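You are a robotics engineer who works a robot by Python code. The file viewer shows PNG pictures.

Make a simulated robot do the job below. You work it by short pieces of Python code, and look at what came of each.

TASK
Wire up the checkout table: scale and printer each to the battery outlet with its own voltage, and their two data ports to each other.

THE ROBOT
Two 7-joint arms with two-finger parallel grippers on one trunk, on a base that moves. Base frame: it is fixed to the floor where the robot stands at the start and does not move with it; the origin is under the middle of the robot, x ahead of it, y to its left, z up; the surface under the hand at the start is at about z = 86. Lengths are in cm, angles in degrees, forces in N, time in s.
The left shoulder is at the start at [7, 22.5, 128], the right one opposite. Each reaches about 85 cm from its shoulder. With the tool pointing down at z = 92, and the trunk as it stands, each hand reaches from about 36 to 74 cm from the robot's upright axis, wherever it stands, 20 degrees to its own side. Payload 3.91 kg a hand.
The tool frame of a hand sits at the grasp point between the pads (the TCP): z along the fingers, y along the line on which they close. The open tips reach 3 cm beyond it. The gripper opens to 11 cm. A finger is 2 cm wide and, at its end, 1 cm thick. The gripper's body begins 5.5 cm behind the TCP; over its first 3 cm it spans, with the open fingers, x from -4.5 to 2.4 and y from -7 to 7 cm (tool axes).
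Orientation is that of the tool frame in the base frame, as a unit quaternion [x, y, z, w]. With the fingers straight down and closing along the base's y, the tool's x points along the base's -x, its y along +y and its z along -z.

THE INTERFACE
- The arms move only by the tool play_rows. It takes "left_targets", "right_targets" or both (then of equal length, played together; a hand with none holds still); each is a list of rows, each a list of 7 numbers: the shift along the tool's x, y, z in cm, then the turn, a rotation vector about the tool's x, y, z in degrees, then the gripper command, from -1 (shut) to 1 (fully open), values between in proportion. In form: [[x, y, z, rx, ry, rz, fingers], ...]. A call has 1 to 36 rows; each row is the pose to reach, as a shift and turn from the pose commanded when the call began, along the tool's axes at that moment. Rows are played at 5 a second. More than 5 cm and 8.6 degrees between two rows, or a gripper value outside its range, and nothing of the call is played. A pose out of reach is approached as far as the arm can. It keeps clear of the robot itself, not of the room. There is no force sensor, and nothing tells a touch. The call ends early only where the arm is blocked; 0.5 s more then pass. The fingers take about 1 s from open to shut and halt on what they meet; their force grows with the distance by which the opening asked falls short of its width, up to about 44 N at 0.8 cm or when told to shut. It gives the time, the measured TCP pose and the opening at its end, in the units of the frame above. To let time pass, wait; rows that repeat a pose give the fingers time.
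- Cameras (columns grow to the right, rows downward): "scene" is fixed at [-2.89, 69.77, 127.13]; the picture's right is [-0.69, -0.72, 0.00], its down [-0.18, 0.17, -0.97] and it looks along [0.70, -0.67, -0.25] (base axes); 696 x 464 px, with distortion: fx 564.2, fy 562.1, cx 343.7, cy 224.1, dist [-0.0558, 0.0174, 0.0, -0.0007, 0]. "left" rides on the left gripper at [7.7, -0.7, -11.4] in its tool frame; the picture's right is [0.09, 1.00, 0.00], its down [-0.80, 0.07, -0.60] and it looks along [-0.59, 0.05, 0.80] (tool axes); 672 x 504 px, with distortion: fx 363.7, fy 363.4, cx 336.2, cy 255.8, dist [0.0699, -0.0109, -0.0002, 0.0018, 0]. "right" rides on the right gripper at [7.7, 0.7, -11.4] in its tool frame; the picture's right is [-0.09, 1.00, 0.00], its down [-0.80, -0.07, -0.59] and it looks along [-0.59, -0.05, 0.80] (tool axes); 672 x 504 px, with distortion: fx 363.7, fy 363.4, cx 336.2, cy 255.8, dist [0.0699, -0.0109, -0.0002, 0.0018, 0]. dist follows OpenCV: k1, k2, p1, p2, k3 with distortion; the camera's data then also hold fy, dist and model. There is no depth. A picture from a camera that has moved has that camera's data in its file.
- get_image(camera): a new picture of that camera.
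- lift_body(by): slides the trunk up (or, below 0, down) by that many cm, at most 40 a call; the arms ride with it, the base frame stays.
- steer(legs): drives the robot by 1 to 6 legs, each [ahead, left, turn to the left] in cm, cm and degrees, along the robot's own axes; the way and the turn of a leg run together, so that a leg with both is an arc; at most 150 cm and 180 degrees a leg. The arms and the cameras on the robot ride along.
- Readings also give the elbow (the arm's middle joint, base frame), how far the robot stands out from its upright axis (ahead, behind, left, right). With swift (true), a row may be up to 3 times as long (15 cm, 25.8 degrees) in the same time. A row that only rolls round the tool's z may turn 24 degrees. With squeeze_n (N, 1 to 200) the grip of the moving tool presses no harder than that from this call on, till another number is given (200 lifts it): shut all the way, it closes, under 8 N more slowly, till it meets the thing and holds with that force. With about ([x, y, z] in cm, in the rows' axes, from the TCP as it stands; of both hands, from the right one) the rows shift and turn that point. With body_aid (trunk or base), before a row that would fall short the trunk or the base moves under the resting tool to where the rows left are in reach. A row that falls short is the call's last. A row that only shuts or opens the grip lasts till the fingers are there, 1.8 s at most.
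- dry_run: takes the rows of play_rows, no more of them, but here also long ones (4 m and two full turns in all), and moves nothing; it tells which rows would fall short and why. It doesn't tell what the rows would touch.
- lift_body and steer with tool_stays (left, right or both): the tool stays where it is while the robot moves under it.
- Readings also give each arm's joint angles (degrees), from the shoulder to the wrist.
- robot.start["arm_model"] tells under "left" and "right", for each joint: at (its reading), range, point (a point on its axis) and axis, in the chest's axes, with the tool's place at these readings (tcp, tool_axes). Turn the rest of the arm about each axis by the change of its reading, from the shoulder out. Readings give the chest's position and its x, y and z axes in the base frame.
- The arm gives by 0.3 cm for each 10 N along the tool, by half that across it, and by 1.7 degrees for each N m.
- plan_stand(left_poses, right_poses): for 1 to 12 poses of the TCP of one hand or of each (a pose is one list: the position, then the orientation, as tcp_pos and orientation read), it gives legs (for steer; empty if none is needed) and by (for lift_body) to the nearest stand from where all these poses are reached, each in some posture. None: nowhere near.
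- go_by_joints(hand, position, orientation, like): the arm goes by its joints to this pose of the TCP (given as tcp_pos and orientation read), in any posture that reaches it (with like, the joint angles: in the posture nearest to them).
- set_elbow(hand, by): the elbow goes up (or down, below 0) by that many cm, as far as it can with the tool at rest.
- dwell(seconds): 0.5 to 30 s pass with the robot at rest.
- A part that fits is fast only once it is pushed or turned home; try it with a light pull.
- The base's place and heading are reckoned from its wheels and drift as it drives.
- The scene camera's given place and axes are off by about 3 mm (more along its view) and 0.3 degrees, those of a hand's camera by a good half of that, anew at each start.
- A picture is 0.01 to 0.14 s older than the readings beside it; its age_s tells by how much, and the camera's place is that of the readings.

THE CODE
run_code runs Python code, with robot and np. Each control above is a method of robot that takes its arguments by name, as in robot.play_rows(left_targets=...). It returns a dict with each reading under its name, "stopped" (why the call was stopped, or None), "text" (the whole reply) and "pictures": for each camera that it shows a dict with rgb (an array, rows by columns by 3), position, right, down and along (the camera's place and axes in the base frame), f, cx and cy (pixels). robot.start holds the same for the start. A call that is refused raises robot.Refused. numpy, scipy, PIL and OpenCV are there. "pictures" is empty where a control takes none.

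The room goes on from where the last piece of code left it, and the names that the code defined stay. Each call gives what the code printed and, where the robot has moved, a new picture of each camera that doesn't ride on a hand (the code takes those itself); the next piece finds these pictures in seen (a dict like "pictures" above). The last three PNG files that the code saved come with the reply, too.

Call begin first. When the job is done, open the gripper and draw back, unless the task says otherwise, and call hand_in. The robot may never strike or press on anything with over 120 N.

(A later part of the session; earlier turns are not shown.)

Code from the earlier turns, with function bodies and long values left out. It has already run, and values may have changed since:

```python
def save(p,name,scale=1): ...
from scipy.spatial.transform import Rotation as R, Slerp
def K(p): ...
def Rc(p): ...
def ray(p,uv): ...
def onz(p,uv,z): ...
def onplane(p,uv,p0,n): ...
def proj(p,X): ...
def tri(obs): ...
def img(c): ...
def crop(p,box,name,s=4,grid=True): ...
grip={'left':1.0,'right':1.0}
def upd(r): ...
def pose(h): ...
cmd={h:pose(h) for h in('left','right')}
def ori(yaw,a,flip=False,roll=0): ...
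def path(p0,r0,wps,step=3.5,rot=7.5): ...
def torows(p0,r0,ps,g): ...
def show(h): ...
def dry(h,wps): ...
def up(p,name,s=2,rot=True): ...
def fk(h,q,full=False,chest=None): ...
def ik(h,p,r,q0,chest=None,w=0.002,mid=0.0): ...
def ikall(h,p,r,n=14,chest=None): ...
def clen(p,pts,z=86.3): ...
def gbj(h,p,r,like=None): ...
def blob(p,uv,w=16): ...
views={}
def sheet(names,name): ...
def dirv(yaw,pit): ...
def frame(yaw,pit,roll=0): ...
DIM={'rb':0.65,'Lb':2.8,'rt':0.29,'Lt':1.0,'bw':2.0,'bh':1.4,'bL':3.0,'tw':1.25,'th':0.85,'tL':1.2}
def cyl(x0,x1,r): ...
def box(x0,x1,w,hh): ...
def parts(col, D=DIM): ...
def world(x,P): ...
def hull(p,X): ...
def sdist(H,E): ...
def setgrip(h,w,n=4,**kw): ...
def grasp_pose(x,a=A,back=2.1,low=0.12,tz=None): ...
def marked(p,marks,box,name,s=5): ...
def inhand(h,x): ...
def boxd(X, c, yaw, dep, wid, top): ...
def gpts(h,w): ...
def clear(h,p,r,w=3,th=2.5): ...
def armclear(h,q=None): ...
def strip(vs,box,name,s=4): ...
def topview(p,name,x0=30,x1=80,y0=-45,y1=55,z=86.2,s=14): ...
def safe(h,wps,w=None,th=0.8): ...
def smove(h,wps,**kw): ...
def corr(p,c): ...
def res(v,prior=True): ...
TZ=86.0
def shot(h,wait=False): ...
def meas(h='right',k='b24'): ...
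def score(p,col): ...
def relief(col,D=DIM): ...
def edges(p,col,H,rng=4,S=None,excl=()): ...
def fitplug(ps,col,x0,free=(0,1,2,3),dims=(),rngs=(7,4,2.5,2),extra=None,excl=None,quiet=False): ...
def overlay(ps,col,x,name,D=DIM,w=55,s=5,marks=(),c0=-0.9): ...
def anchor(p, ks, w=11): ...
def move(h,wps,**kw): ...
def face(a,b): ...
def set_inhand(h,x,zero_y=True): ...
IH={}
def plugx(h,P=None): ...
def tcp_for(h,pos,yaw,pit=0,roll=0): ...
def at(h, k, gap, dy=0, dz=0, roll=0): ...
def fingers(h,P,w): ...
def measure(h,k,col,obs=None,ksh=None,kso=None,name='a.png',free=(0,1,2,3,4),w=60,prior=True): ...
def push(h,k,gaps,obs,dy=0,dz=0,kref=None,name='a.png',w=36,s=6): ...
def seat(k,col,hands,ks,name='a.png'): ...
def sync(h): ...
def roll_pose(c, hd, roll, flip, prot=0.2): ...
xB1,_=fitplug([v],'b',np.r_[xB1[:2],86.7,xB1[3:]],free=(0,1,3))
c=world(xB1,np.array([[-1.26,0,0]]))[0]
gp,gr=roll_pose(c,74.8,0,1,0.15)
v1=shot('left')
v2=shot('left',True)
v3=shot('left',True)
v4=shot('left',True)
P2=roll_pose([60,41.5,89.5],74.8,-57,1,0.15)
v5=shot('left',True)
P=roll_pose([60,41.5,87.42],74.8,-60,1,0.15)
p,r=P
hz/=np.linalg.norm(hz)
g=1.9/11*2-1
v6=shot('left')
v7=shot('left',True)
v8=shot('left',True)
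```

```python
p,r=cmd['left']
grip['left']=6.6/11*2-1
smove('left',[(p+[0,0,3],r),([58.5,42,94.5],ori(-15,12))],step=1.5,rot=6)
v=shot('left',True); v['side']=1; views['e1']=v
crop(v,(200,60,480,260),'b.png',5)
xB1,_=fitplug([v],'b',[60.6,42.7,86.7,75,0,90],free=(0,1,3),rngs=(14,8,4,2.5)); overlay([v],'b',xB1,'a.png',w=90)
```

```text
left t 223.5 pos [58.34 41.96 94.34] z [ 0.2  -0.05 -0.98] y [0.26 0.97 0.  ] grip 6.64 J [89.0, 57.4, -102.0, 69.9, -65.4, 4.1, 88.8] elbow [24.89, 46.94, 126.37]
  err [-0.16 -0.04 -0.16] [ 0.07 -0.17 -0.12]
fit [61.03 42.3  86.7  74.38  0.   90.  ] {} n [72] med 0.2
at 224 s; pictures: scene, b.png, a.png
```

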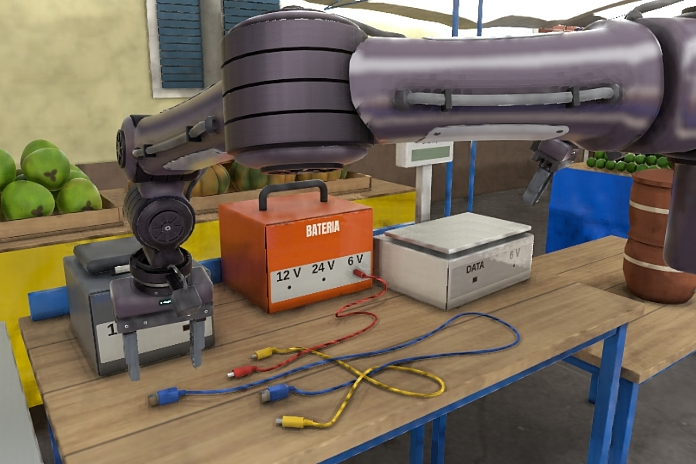

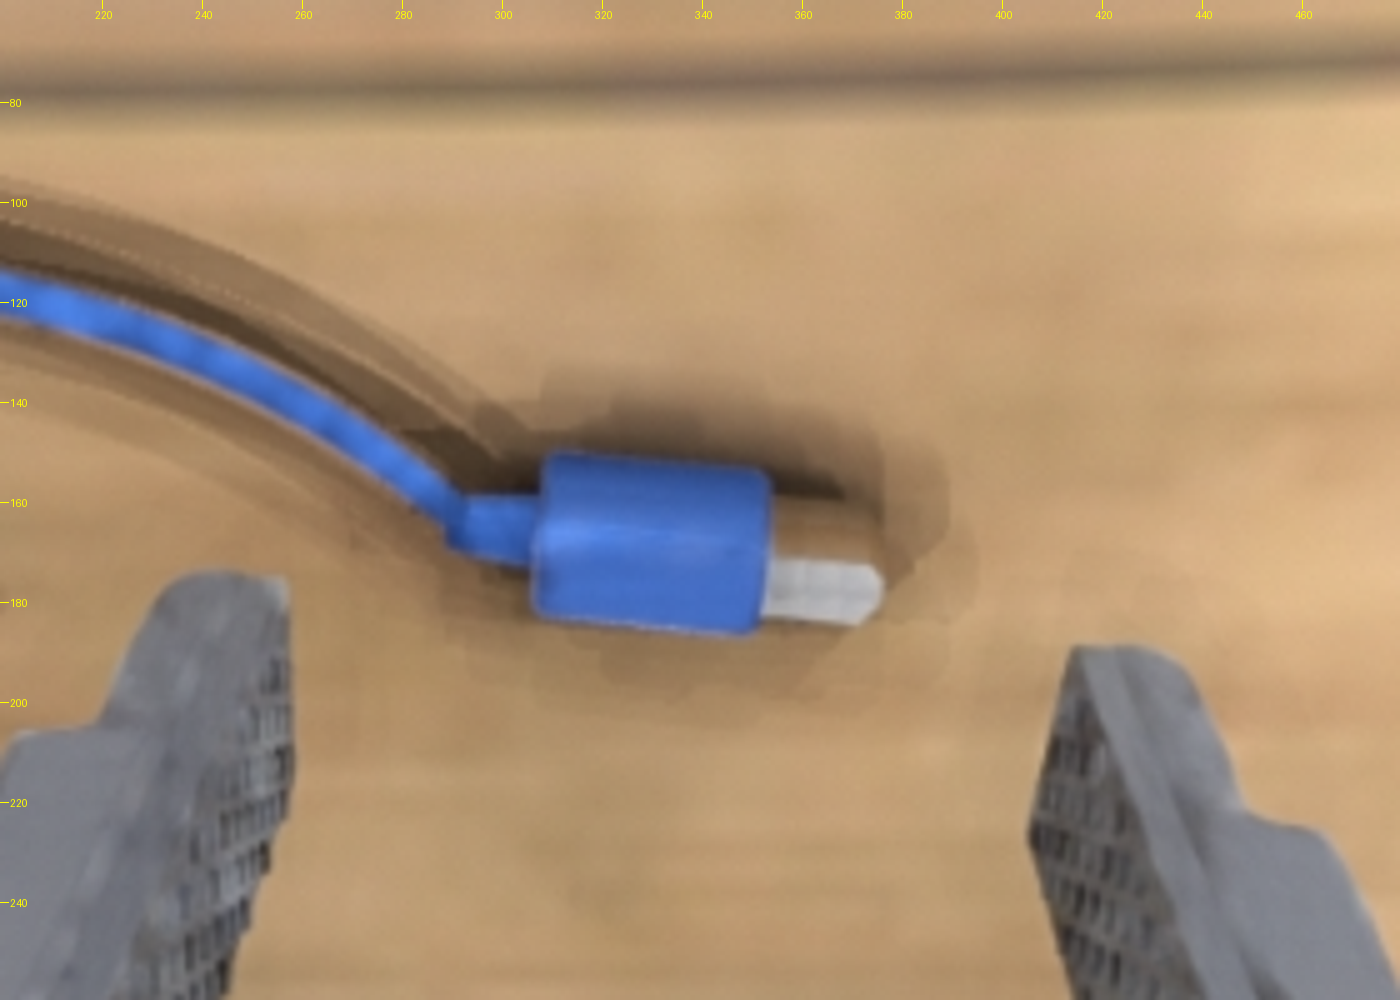

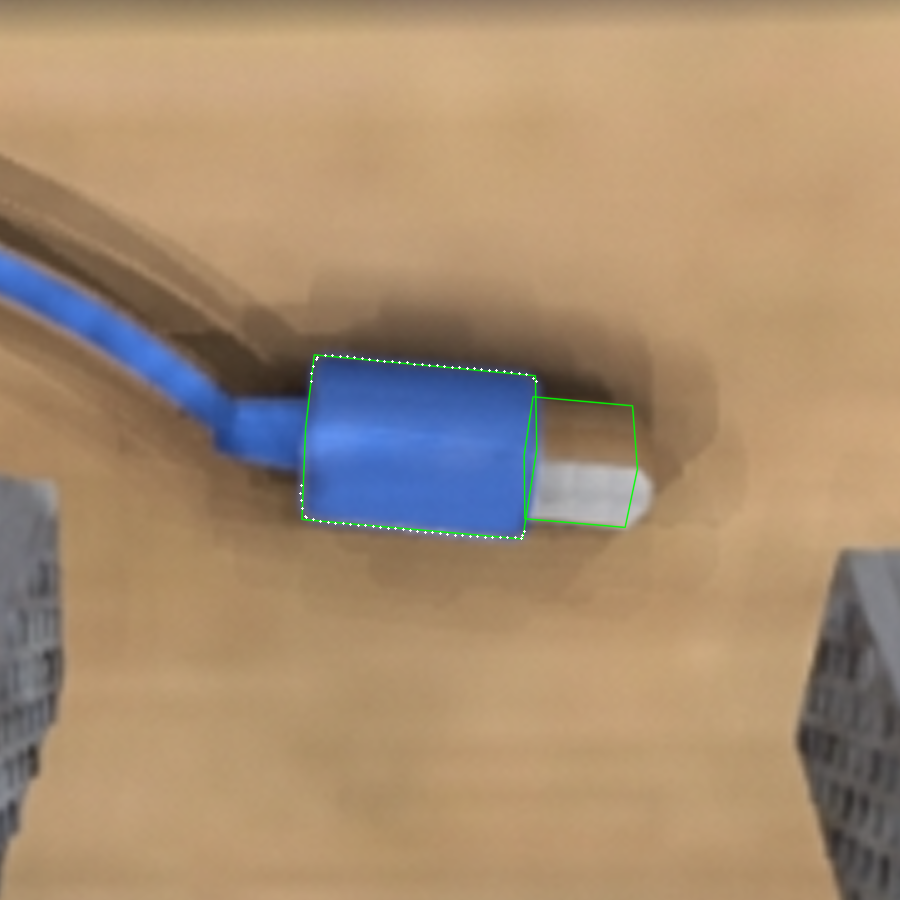

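```python
DIM.update(tL=1.35,bh=1.25)
# plug frames: x to the tip, y along the wide side of the tip, z along its thin side
def tip_grip(x,a=10,gap=0.25,low=0.1):
    hh=dirv(x[3],0); r=ori(x[3]+180,a); c=x[:3]+hh*gap; c[2]=TZ+low+2*np.sin(np.radians(a))
    return c-r.apply([-1,0,3]),r
def std_ih(back=2.2,a=28,axis_h=0.55):
    r=ori(0,a); tp=np.array([-back,0,-axis_h])-r.apply([1,0,3]); return r.inv().apply(-tp),r.inv()
gp,gr=tip_grip(xB1); print(gp,clear('left',gp,gr))
IH['left']=(gr.inv().apply(xB1[:3]-gp),gr.inv()*R.from_matrix(frame(xB1[3],0,90)))
IH['right']=std_ih(); print(IH['right'][0])
for pos,yaw,roll in [([52,2,112],0,45),([52,0,118],0,45),([52,0,112],20,40),([54,2,106],0,45)]:
    A_=tcp_for('left',pos,yaw,0,roll); B_=tcp_for('right',pos,yaw,0,roll)
    print(pos,yaw,roll,'zA',A_[1].as_matrix()[:,2],'zB',B_[1].as_matrix()[:,2])
    print('  L',*ik('left',*A_,[100,40,-120,80,-40,20,-40],mid=0.1)); print('  R',*ik('right',*B_,[100,40,-110,90,-40,0,90],mid=0.1))
```

```text
[61.5  43.99 89.23] {}
[-1.2   0.    3.55]
[52, 2, 112] 0 45 zA [-0.17 -0.7  -0.7 ] zB [ 0.47  0.62 -0.62]
  L [ 105.96   35.65 -103.62   83.32  -51.77   48.55  -28.09] 0.00016280327167044012 32.232968627774625
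  R [ 90.37  48.18 -83.29 121.76 -47.03 -13.25 170.86] 0.002153930114551849 1.13705167796914
[52, 0, 118] 0 45 zA [-0.17 -0.7  -0.7 ] zB [ 0.47  0.62 -0.62]
  L [110.02  32.25 -99.18  80.35 -57.2   51.14 -25.78] 0.00032113282831744275 26.800515833534988
  R [ 79.84  46.12 -57.87 120.53 -66.04 -10.06 171.  ] 0.005801488494904721 1.0000000000000284
[52, 0, 112] 20 40 zA [ 0.09 -0.77 -0.63] zB [ 0.25  0.69 -0.68]
  L [101.43  46.83 -98.98 100.97 -38.44  27.27  -5.11] 0.0004940756086489634 43.03378760498302
  R [ 96.14  50.96 -88.34 113.34 -46.61  10.1  149.7 ] 0.0030107619406354396 22.299677277508522
[54, 2, 106] 0 45 zA [-0.17 -0.7  -0.7 ] zB [ 0.47  0.62 -0.62]
  L [  99.58   32.05 -105.8    76.6   -49.23   47.32  -33.25] 0.00018626913205208907 34.77425916189214
  R [ 77.24  46.93 -80.74 116.4  -41.88 -17.38 158.64] 0.009155167877958087 13.364858898018042
at 224 s; pictures: none, as the robot has not moved
```

```python
grip['left']=2.6/11*2-1
smove('left',[([60,43,94],ori(-60,10)),(gp+[0,0,3],gr)],step=2)
v=shot('left',True); v['side']=1
xB1,_=fitplug([v],'b',xB1,free=(0,1,3))
gp,gr=tip_grip(xB1,gap=0.28)
move('left',[(gp+[0,0,1.3],gr)],step=1,quiet=True); move('left',[(gp,gr)],step=0.4)
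v1=shot('left',True)
setgrip('left',0,6,squeeze_n=35)
v2=shot('left')
move('left',[(gp+[-0.3,-1,4],gr)],step=1.0)
v3=shot('left',True); strip([v1,v2,v3],(270,150,400,290),'a.png')
```

```text
left t 228.1 pos [61.46 43.95 92.28] z [-0.05 -0.17 -0.98] y [ 0.96 -0.27  0.  ] grip 2.6 J [89.8, 27.1, -145.0, 26.0, -57.8, 57.4, -2.2] elbow [34.05, 35.35, 124.89]
  err [-0.04 -0.04  0.05] [ 0.   -0.07 -0.04]
fit [61.01 42.41 86.7  73.07  0.   90.  ] {} n [75] med 0.42
left t 230.8 pos [61.52 43.87 89.19] z [-0.04 -0.17 -0.98] y [ 0.96 -0.29  0.01] grip 2.6 J [83.7, 24.7, -145.0, 19.2, -54.8, 59.5, -2.7] elbow [34.36, 33.99, 122.25]
  err [-0.01 -0.25 -0.04] [-0.14 -0.4  -0.  ]
left grip 0.68
left t 235.1 pos [61.29 43.05 93.34] z [-0.05 -0.17 -0.98] y [ 0.96 -0.29  0.  ] grip 0.68 J [89.8, 26.8, -139.5, 24.6, -65.6, 53.7, -9.8] elbow [34.14, 35.01, 125.1]
  err [ 0.06 -0.07  0.11] [-0.11 -0.09 -0.12]
at 236 s; pictures: scene, a.png
```

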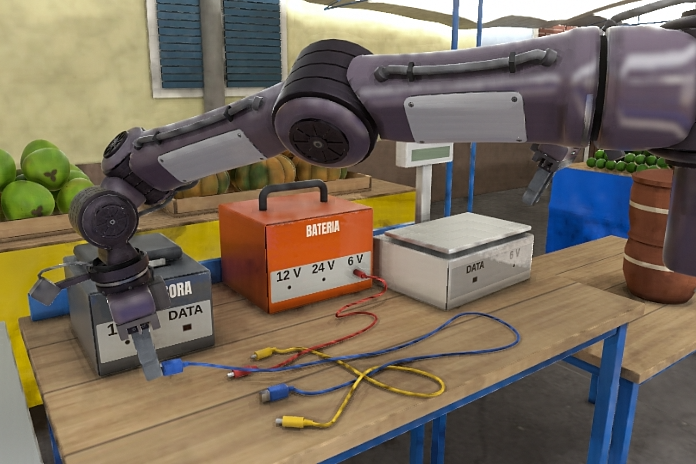

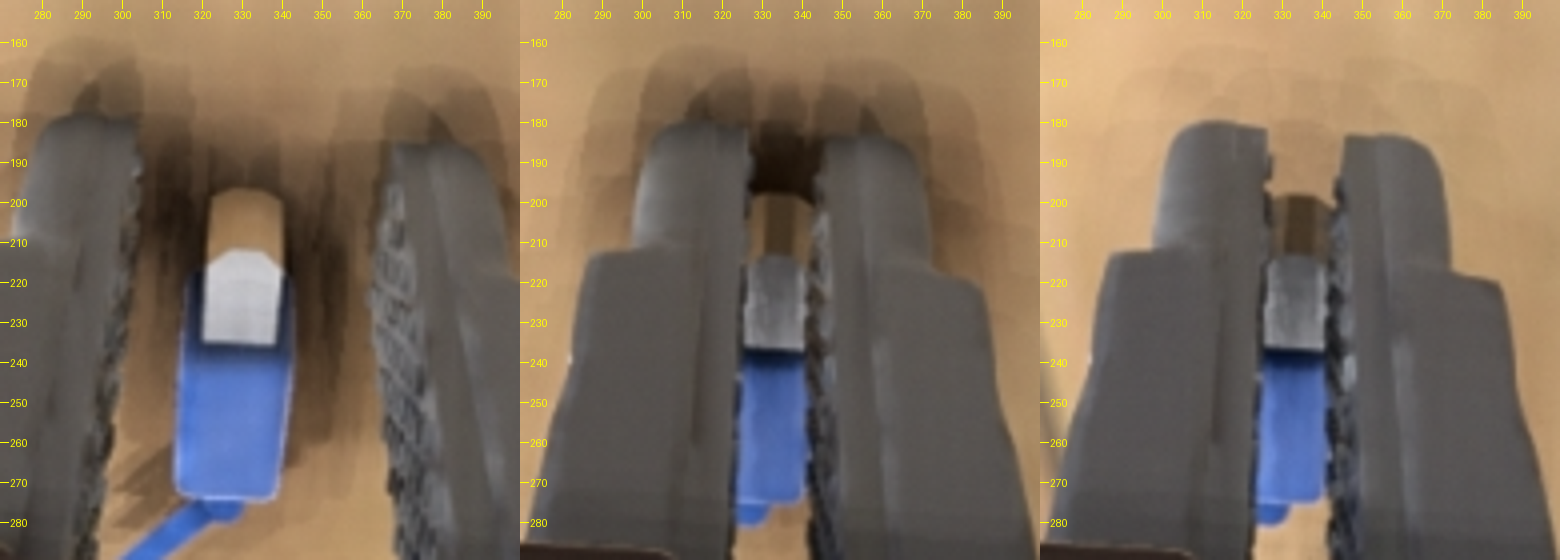

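```python
IH['left']=(gr.inv().apply(xB1[:3]-gp),gr.inv()*R.from_matrix(frame(xB1[3],0,90)))
HP=([51,1,117],25,0,42)
wp=[tcp_for('left',[56,32,100],68,0,80),tcp_for('left',[53,18,112],50,0,60),tcp_for('left',*HP)]
r=dry('left',wp)
smove('left',wp,step=2,rot=5)
```

```text
every row is in reach
left t 241.5 pos [ 51.48   3.35 118.65] z [ 0.15 -0.74 -0.66] y [ 0.28 -0.61  0.74] grip 0.68 J [103.9, 50.1, -90.7, 106.6, -47.2, 24.5, 2.4] elbow [27.15, 44.25, 132.17]
  err [-0.34 -0.11 -0.04] [ 0.01 -0.02 -0.3 ]
at 242 s; pictures: scene
```

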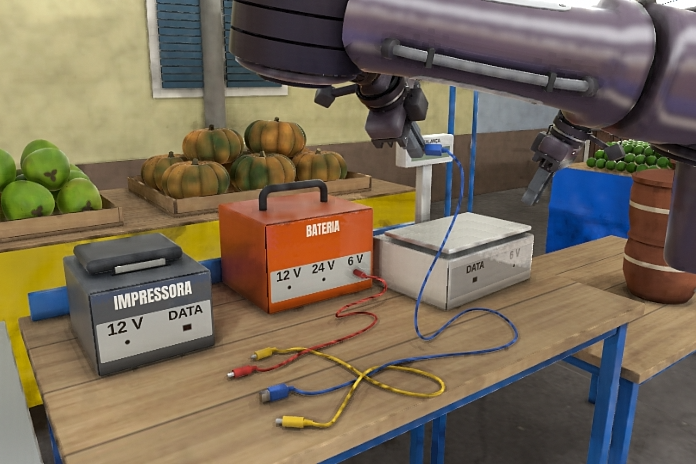

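```python
sync('left')
x=plugx('left'); print(x)
B_=tcp_for('right',x[:3],*x[3:]); pre=(B_[0]+B_[1].apply([0,0,-5]),B_[1])
wp=[([46,-20,119],ori(20,28,roll=20)),pre]
r=dry('right',wp)
grip['right']=3.4/11*2-1
if 'every row' in r['text']:
    smove('right',wp,step=2,rot=5); sync('right')
    vr=shot('right',True); vl=shot('left')
    overlay([vr,vl],'b',x,'a.png',w=75)
```

```text
sync [-0.22 -0.03 -0.05] [-0.07 -0.05 -0.28]
[ 50.77   0.97 116.95  24.72   0.02  41.92]
every row is in reach
right t 250.8 pos [ 48.1   -5.1  122.09] z [ 0.18  0.73 -0.66] y [-0.31  0.68  0.66] grip 3.4 J [109.8, 56.5, -88.8, 114.8, -49.8, 25.6, 152.7] elbow [24.27, -46.61, 132.89]
  err [-0.01  0.29 -0.05] [-0.28 -0.24  0.05]
sync [-0.09  0.12 -0.11] [-0.28 -0.24  0.05]
at 256 s; pictures: scene, a.png
```

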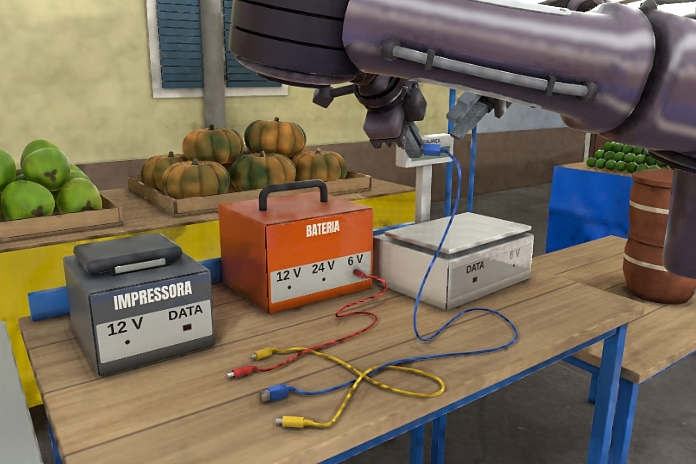

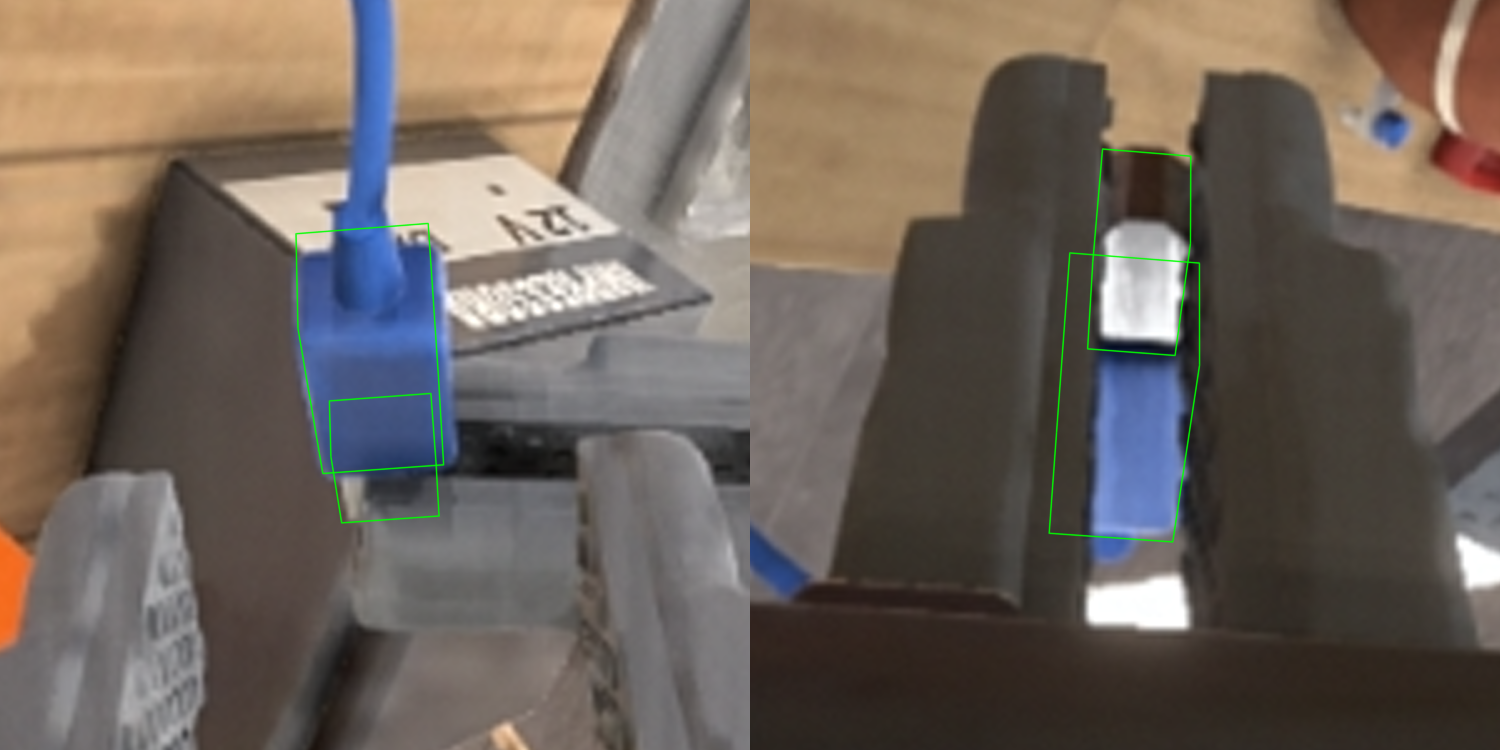

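```python
x0=x.copy()
pr=lambda y:np.r_[(y[:3]-x0[:3])/0.15,(y[3:]-x0[3:])/1.5]
x,D=fitplug([vr],'b',x0,free=(0,1,2,3,4,5),dims=('bw',),extra=pr,rngs=(5,3,2))
IH['right']=std_ih(back=2.2,axis_h=0.85)
B_=tcp_for('right',x[:3],*x[3:])
move('right',[(B_[0]+B_[1].apply([0,0,-2]),B_[1])],step=1)
va=shot('right',True)
move('right',[B_],step=0.5)
vb=shot('right',True); vl=shot('left')
overlay([va,vb,vl],'b',x,'a.png',D,w=60)
```

```text
fit [ 50.81   1.07 116.98  29.13  -4.47  41.22] {'bw': 1.569} n [87] med 0.13
right t 257.3 pos [ 49.16  -2.85 120.45] z [ 0.09  0.71 -0.7 ] y [-0.32  0.68  0.66] grip 3.4 J [108.6, 48.8, -90.1, 107.7, -51.8, 29.1, 150.1] elbow [27.08, -43.79, 133.52]
  err [0.04 0.07 0.16] [ 0.17 -0.18 -0.2 ]
right t 259.2 pos [ 49.33  -1.33 118.9 ] z [ 0.08  0.71 -0.7 ] y [-0.32  0.68  0.66] grip 3.4 J [106.6, 46.7, -90.5, 107.3, -50.4, 26.7, 150.3] elbow [27.85, -43.26, 132.97]
  err [0.05 0.17 0.01] [ 0.16 -0.08 -0.16]
at 260 s; pictures: scene, a.png
```

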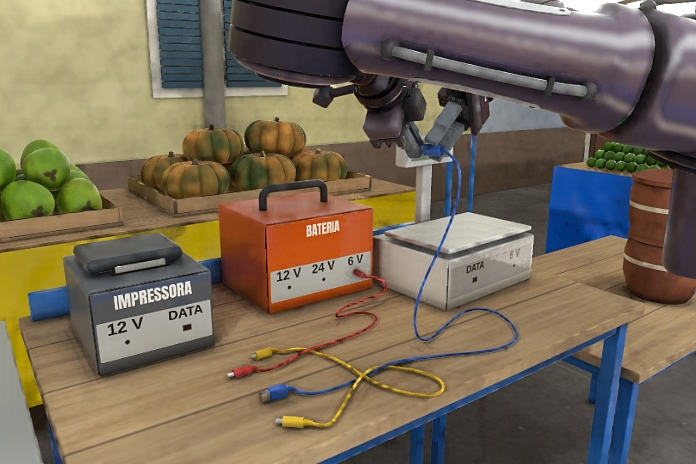

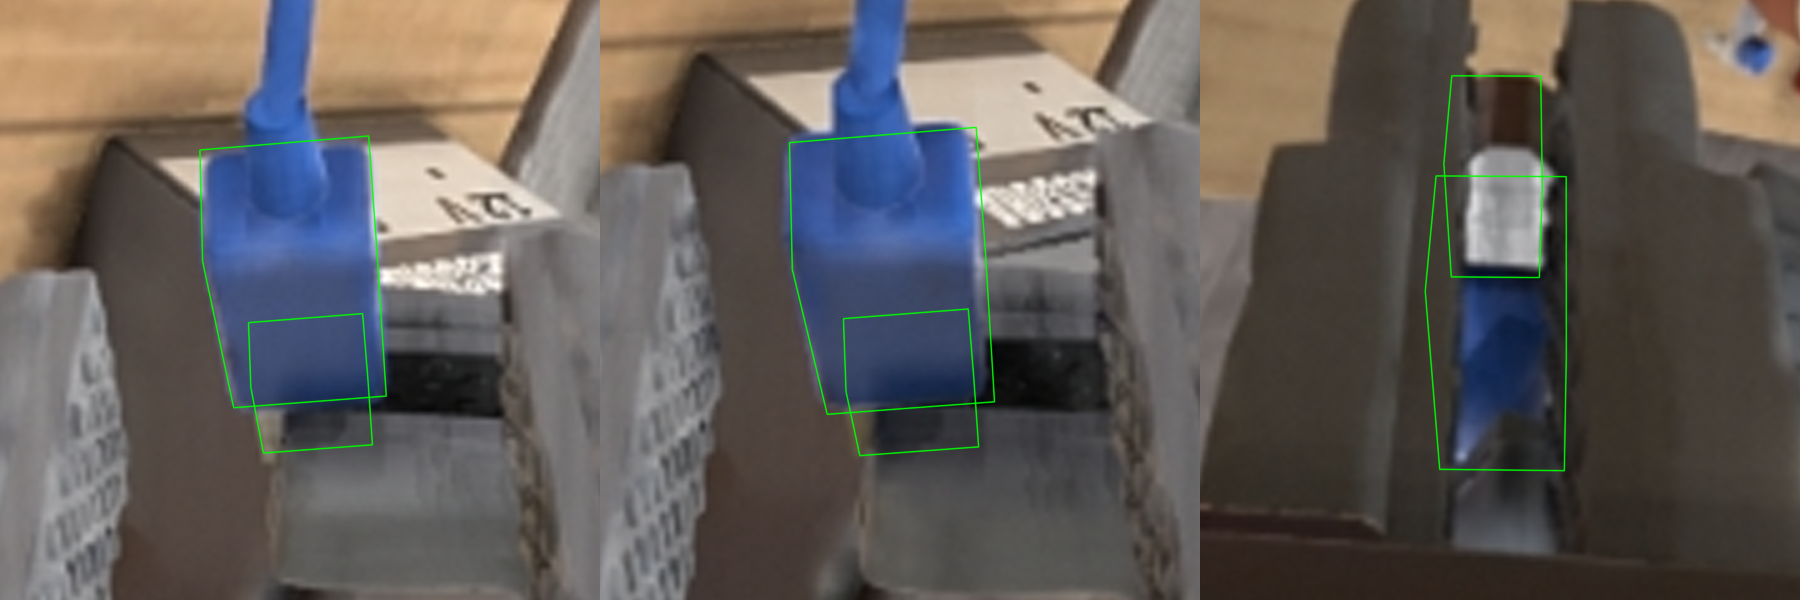

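```python
DIM.update(bw=1.57)
pr=lambda y:(y[:3]-x0[:3])/0.15
x,D=fitplug([vr,va,vb],'b',np.r_[x[:3],x0[3:]],free=(0,1,2),dims=('bw','bh','bL'),extra=pr,rngs=(4,3,2))
B_=tcp_for('right',x[:3],*x[3:])
move('right',[B_],step=0.5,rot=2)
vb=shot('right',True); vl=shot('left')
overlay([vr,vb,vl],'b',x,'a.png',D,w=60)
```

```text
fit [ 51.19   1.39 116.76  24.72   0.02  41.92] {'bw': 1.621, 'bh': 1.129, 'bL': 2.557} n [85, 97, 98] med 0.51
right t 260.8 pos [ 49.4   -0.95 118.49] z [ 0.18  0.73 -0.66] y [-0.31  0.68  0.67] grip 3.4 J [104.3, 49.4, -89.5, 112.1, -46.5, 18.9, 153.0] elbow [27.36, -43.76, 131.82]
  err [0.05 0.18 0.04] [-0.05  0.12 -0.14]
at 261 s; pictures: scene, a.png
```

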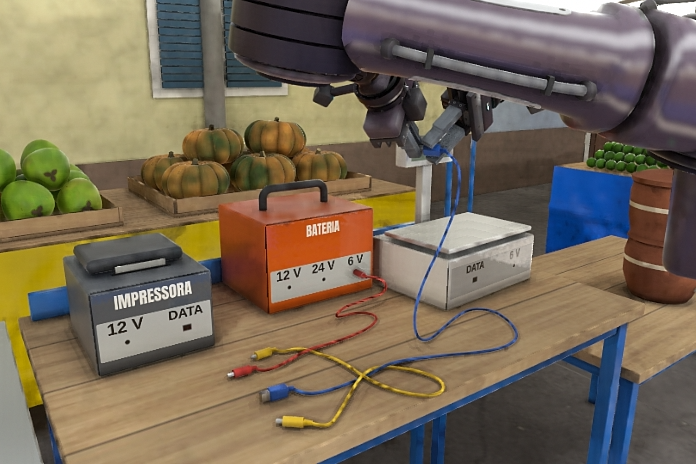

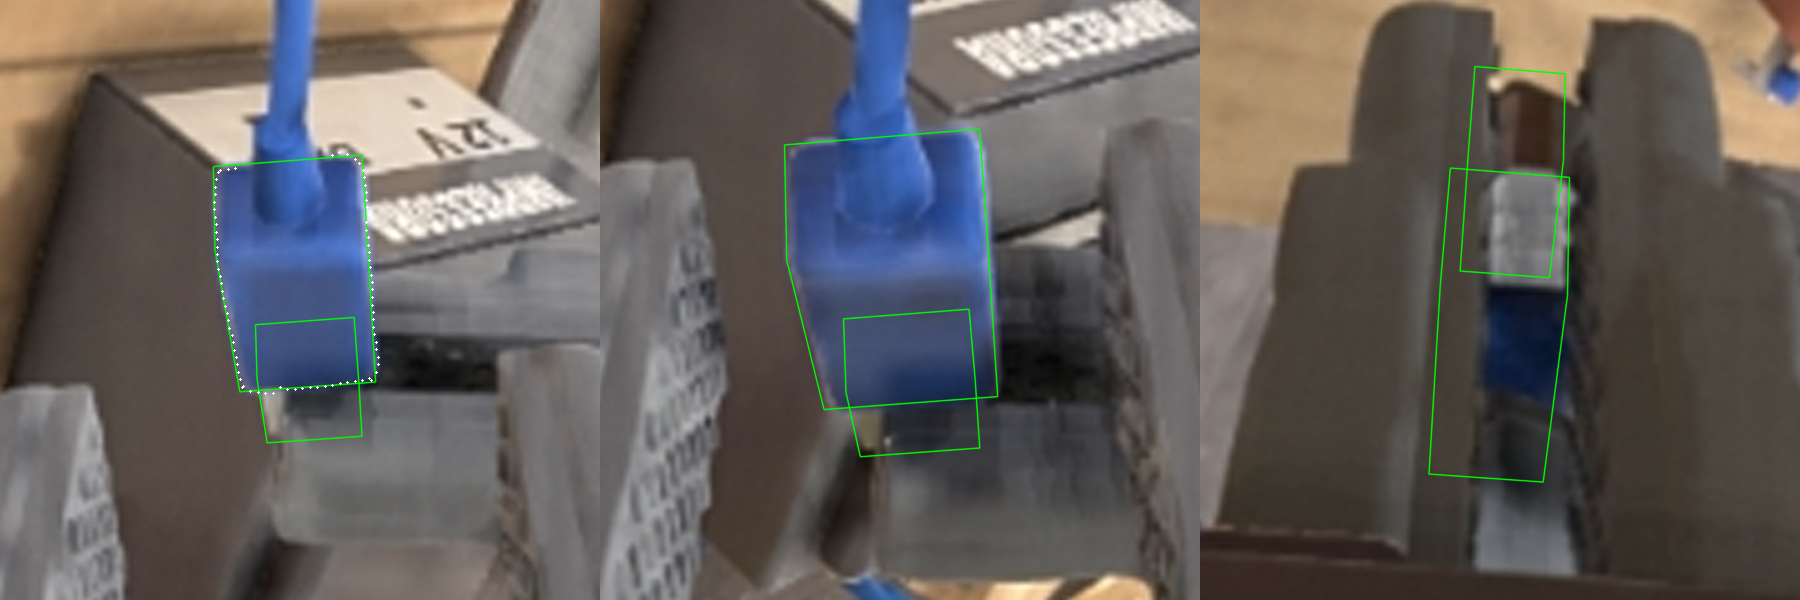

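```python
DIM.update(bw=1.57,bh=1.2,bL=2.5)
x=np.r_[50.85,1.1,116.95,x0[3:]]
B_=tcp_for('right',x[:3],*x[3:])
move('right',[B_],step=0.4,rot=2)
vb=shot('right',True); vl=shot('left')
setgrip('right',0,6,squeeze_n=200)
vc=shot('right'); vl2=shot('left')
overlay([vb,vl,vc],'b',x,'a.png',w=60)
show('left');show('right')
```

```text
right t 262.0 pos [ 49.03  -1.37 118.74] z [ 0.18  0.73 -0.66] y [-0.31  0.68  0.67] grip 3.4 J [104.5, 50.3, -89.1, 112.9, -46.8, 19.1, 153.2] elbow [27.0, -44.14, 131.71]
  err [0.02 0.05 0.1 ] [-0.05  0.12 -0.14]
right grip 1.45
left t 264.3 pos [ 51.59   3.46 118.61] z [ 0.15 -0.73 -0.66] y [ 0.28 -0.61  0.74] grip 0.68 J [105.9, 50.0, -92.0, 106.5, -46.9, 25.2, 2.9] elbow [26.89, 44.27, 132.46]
right t 264.3 pos [ 49.05  -1.35 118.74] z [ 0.18  0.73 -0.66] y [-0.31  0.68  0.67] grip 1.45 J [104.6, 50.2, -89.1, 112.9, -46.9, 19.2, 153.2] elbow [27.05, -44.37, 132.35]
at 264 s; pictures: scene, a.png
```

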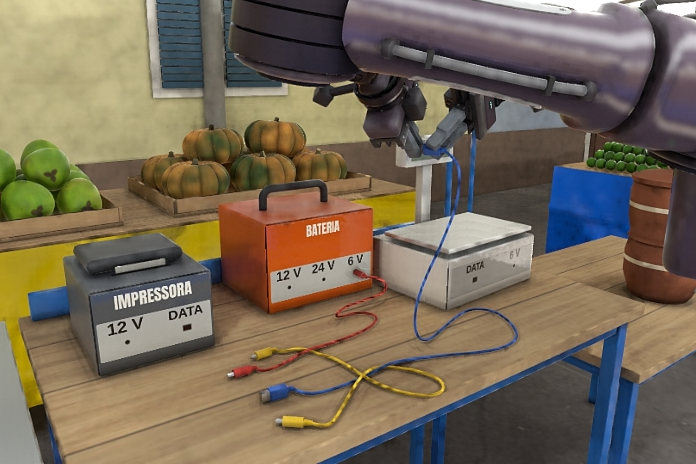

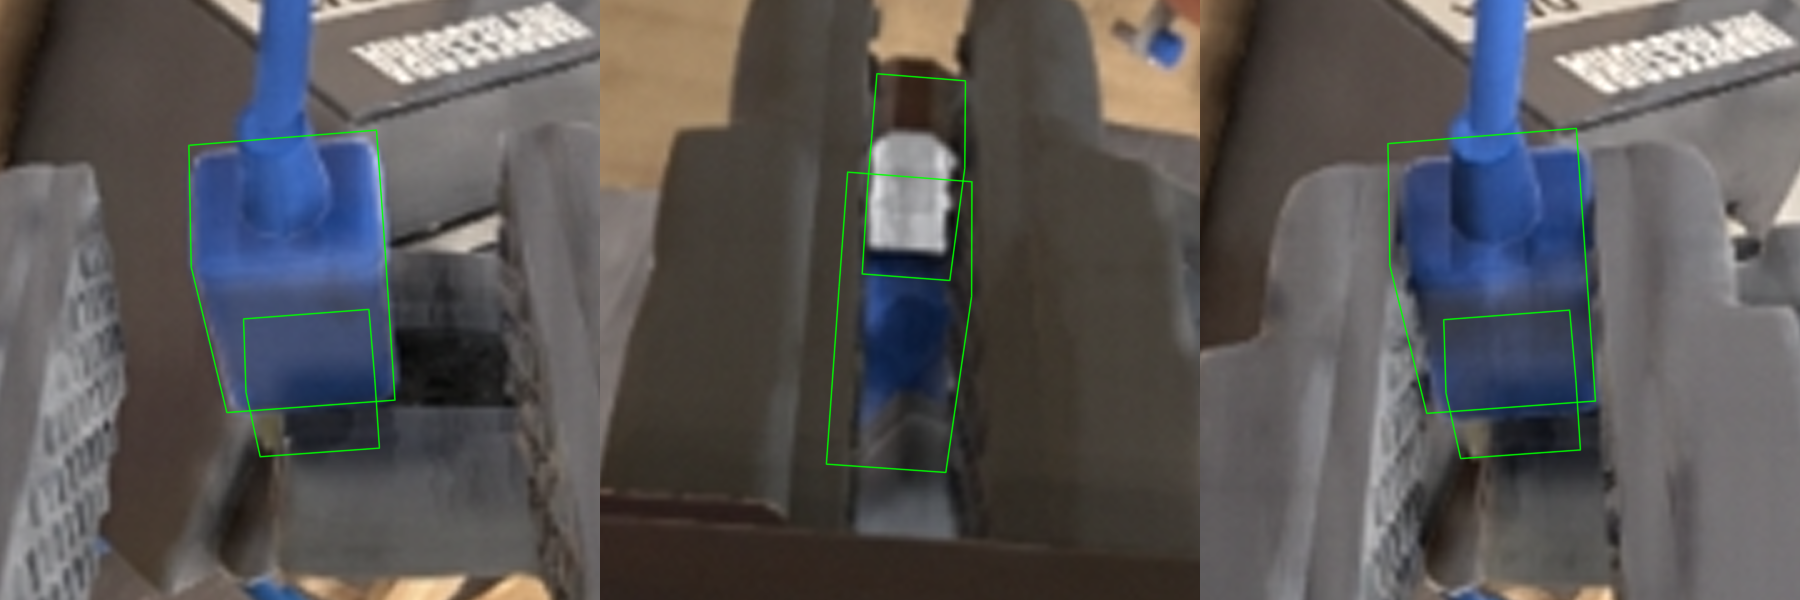

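```python
setgrip('left',3.0,4,squeeze_n=200)
p,r=cmd['left']; move('left',[(p+r.apply([0,0,-4]),r)],step=1.0)
grip['left']=8/11*2-1
move('left',[(p+r.apply([-1,0,-6]),r)],step=1.0,quiet=True); upd(robot.dwell(seconds=0.6))
vl=shot('left',True); vr=shot('right'); x=plugx('right')
overlay([vr,vl],'b',x,'a.png',w=55,s=7,c0=-0.5)
```

```text
left grip 3.0
left t 267.5 pos [ 51.01   6.22 121.24] z [ 0.15 -0.74 -0.66] y [ 0.28 -0.61  0.74] grip 3.0 J [108.7, 54.1, -90.4, 107.1, -50.5, 29.5, 2.0] elbow [25.13, 45.48, 133.07]
  err [ 0.   -0.16 -0.03] [ 0.21 -0.2  -0.03]
at 270 s; pictures: scene, a.png
```

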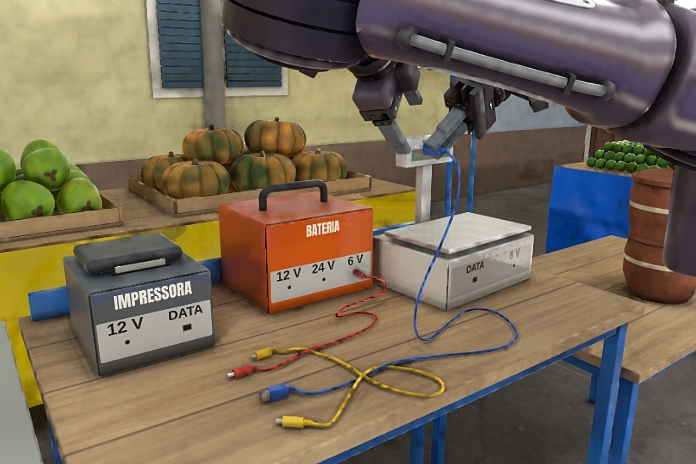

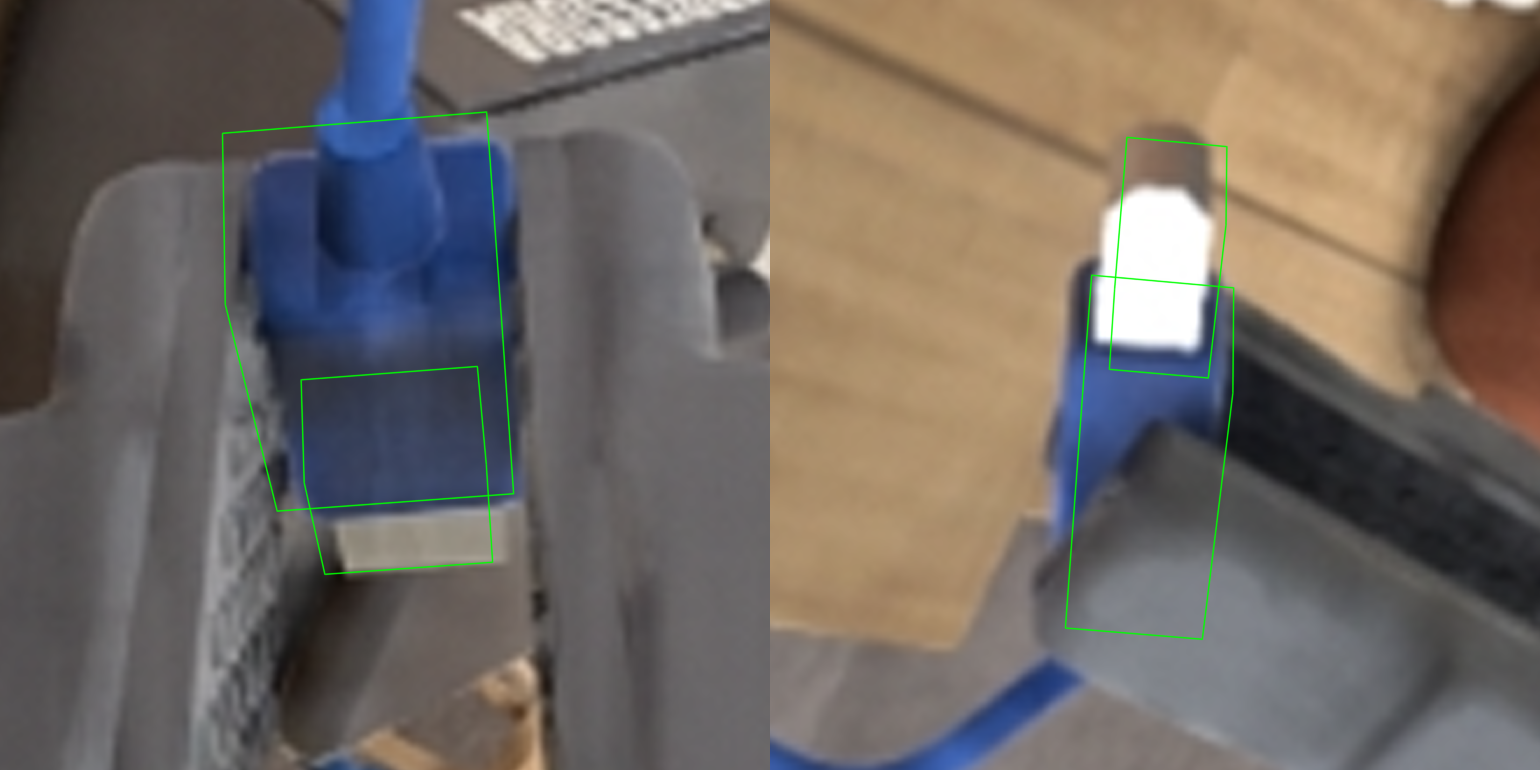

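```python
p,r=cmd['left']; smove('left',[([50,18,120],ori(-100,42))],step=2.5,quiet=True)
wp=[tcp_for('right',[48,-6,115],15,0,20),tcp_for('right',[45,-16,108],5,0,5),tcp_for('right',[45,-20,99],-3.7,0,0),at('right','sD',4.0,dz=1.5),at('right','sD',3.3)]
r=dry('right',wp)
if 'every row' in r['text']:
    smove('right',wp,step=1.6,rot=5); print(armclear('right'))
topview(img('scene'),'a.png')
```

```text
every row is in reach
right t 278.2 pos [ 46.38 -17.47  92.87] z [ 0.47 -0.03 -0.88] y [0.07 1.   0.  ] grip 1.45 J [93.5, 47.9, -115.2, 120.7, -59.9, -36.2, 160.6] elbow [28.55, -43.35, 127.31]
  err [0.1  0.12 0.03] [ 0.11 -0.02 -0.07]
{'printer': 50.9, 'lid': 54.0, 'battery': 29.3, 'handle': 35.9, 'scale': 13.1, 'pole': 32.8}
at 278 s; pictures: scene, a.png
```

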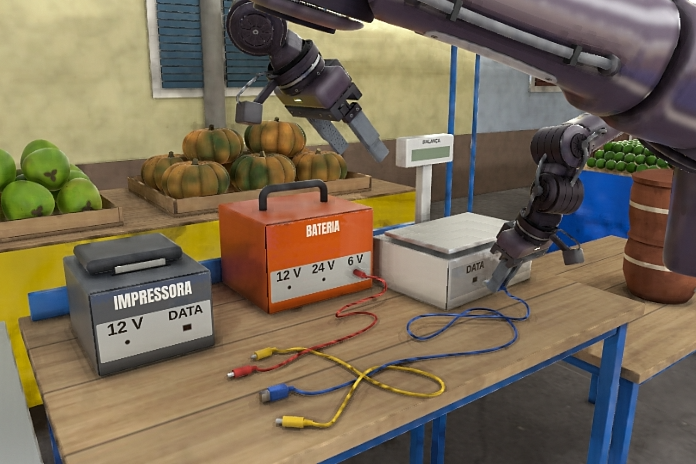

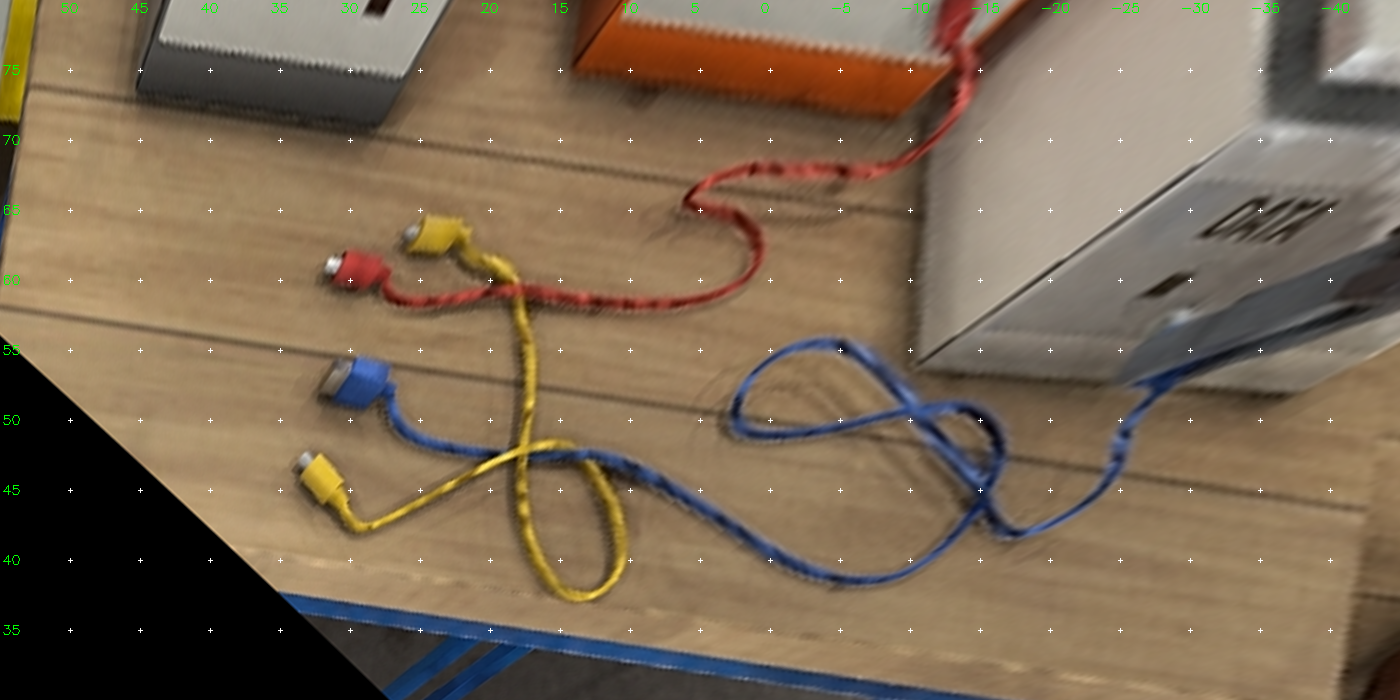

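```python
PL=(np.array([46,-4.5,97.5]),ori(-82,50)); print(clear('left',*PL,w=8))
wp=[([48,8,105],ori(-88,48)),PL]
r=dry('left',wp)
if 'every row' in r['text']:
    smove('left',wp,step=2.5,rot=6); print(armclear('left'))
    x,e=measure('right','sD','b','left',free=(0,1,2,3,4,5))
```

```text
{}
every row is in reach
left t 282.0 pos [46.19 -4.7  97.53] z [ 0.11 -0.76 -0.65] y [0.99 0.14 0.  ] grip 7.96 J [81.0, 40.0, -101.8, 107.2, -27.5, 3.7, 70.6] elbow [30.95, 40.48, 122.34]
  err [ 0.19 -0.2   0.03] [ 0.33 -0.16 -0.14]
{'printer': 28.0, 'lid': 31.3, 'battery': 24.2, 'handle': 29.8, 'scale': 18.5, 'pole': 35.7}
anchor [('sD', array([0.92, 0.25]))]
anchor [('sD', array([ 2.17, -2.28]))]
fit [ 49.11 -17.8   90.58  -3.56   0.38   0.62] {} n [67, 8] med 0.46
tip along,left,up [-1.84 -0.02  0.02] yaw err 0.1 pitch 0.4 roll 0.6
at 282 s; pictures: scene, a.png
```

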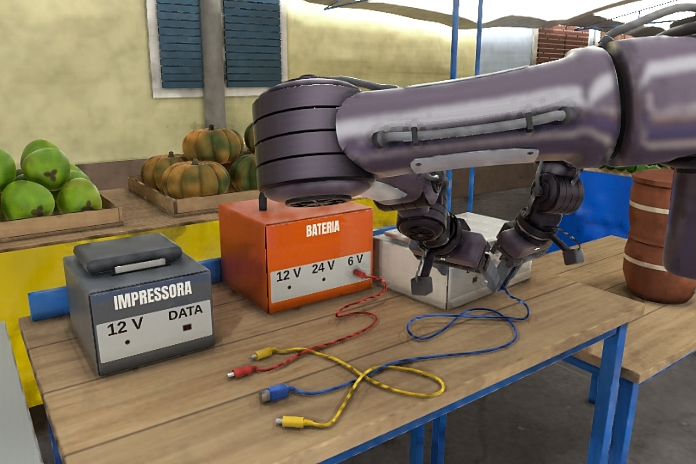

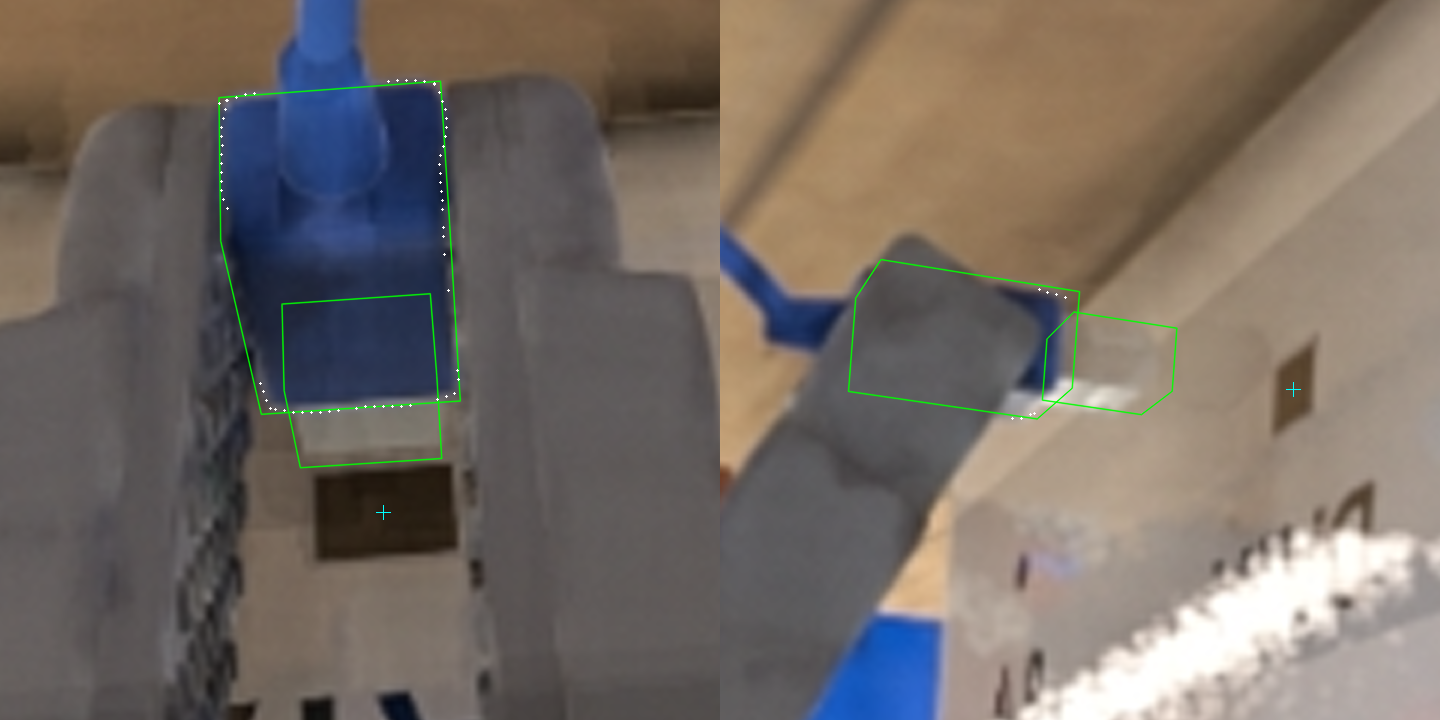

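```python
set_inhand('right',x,zero_y=False)
# keep roll and yaw square to the fingers
p_,r_=IH['right']; IH['right']=(p_,std_ih()[1])
move('right',[at('right','sD',1.35+0.9)],step=0.4)
vr=shot('right',True); vl=anchor(shot('left'),['sD'])
x=plugx('right')
c=proj(vl,x[:3]).round(); print(c)
marks=list(world(x,parts('b')[1]))+list(world(x,box(0,0,1.57,1.2)))
marked(vl,marks,(c[0]-45,c[1]-25,c[0]+45,c[1]+25),'a.png',14)
crop(vr,(305,195,370,260),'b.png',14)
```

```text
in hand [-1.44 -0.02  3.33] tilt 27.6
right t 283.3 pos [ 47.18 -17.68  92.84] z [ 0.47 -0.02 -0.88] y [0.06 1.   0.01] grip 1.45 J [94.9, 47.1, -115.8, 119.3, -59.4, -34.5, 160.3] elbow [28.69, -42.93, 127.72]
  err [-0.04 -0.05  0.01] [0.31 0.08 0.1 ]
anchor [('sD', array([ 2.09, -2.14]))]
[358. 170.]
at 284 s; pictures: scene, a.png, b.png
```

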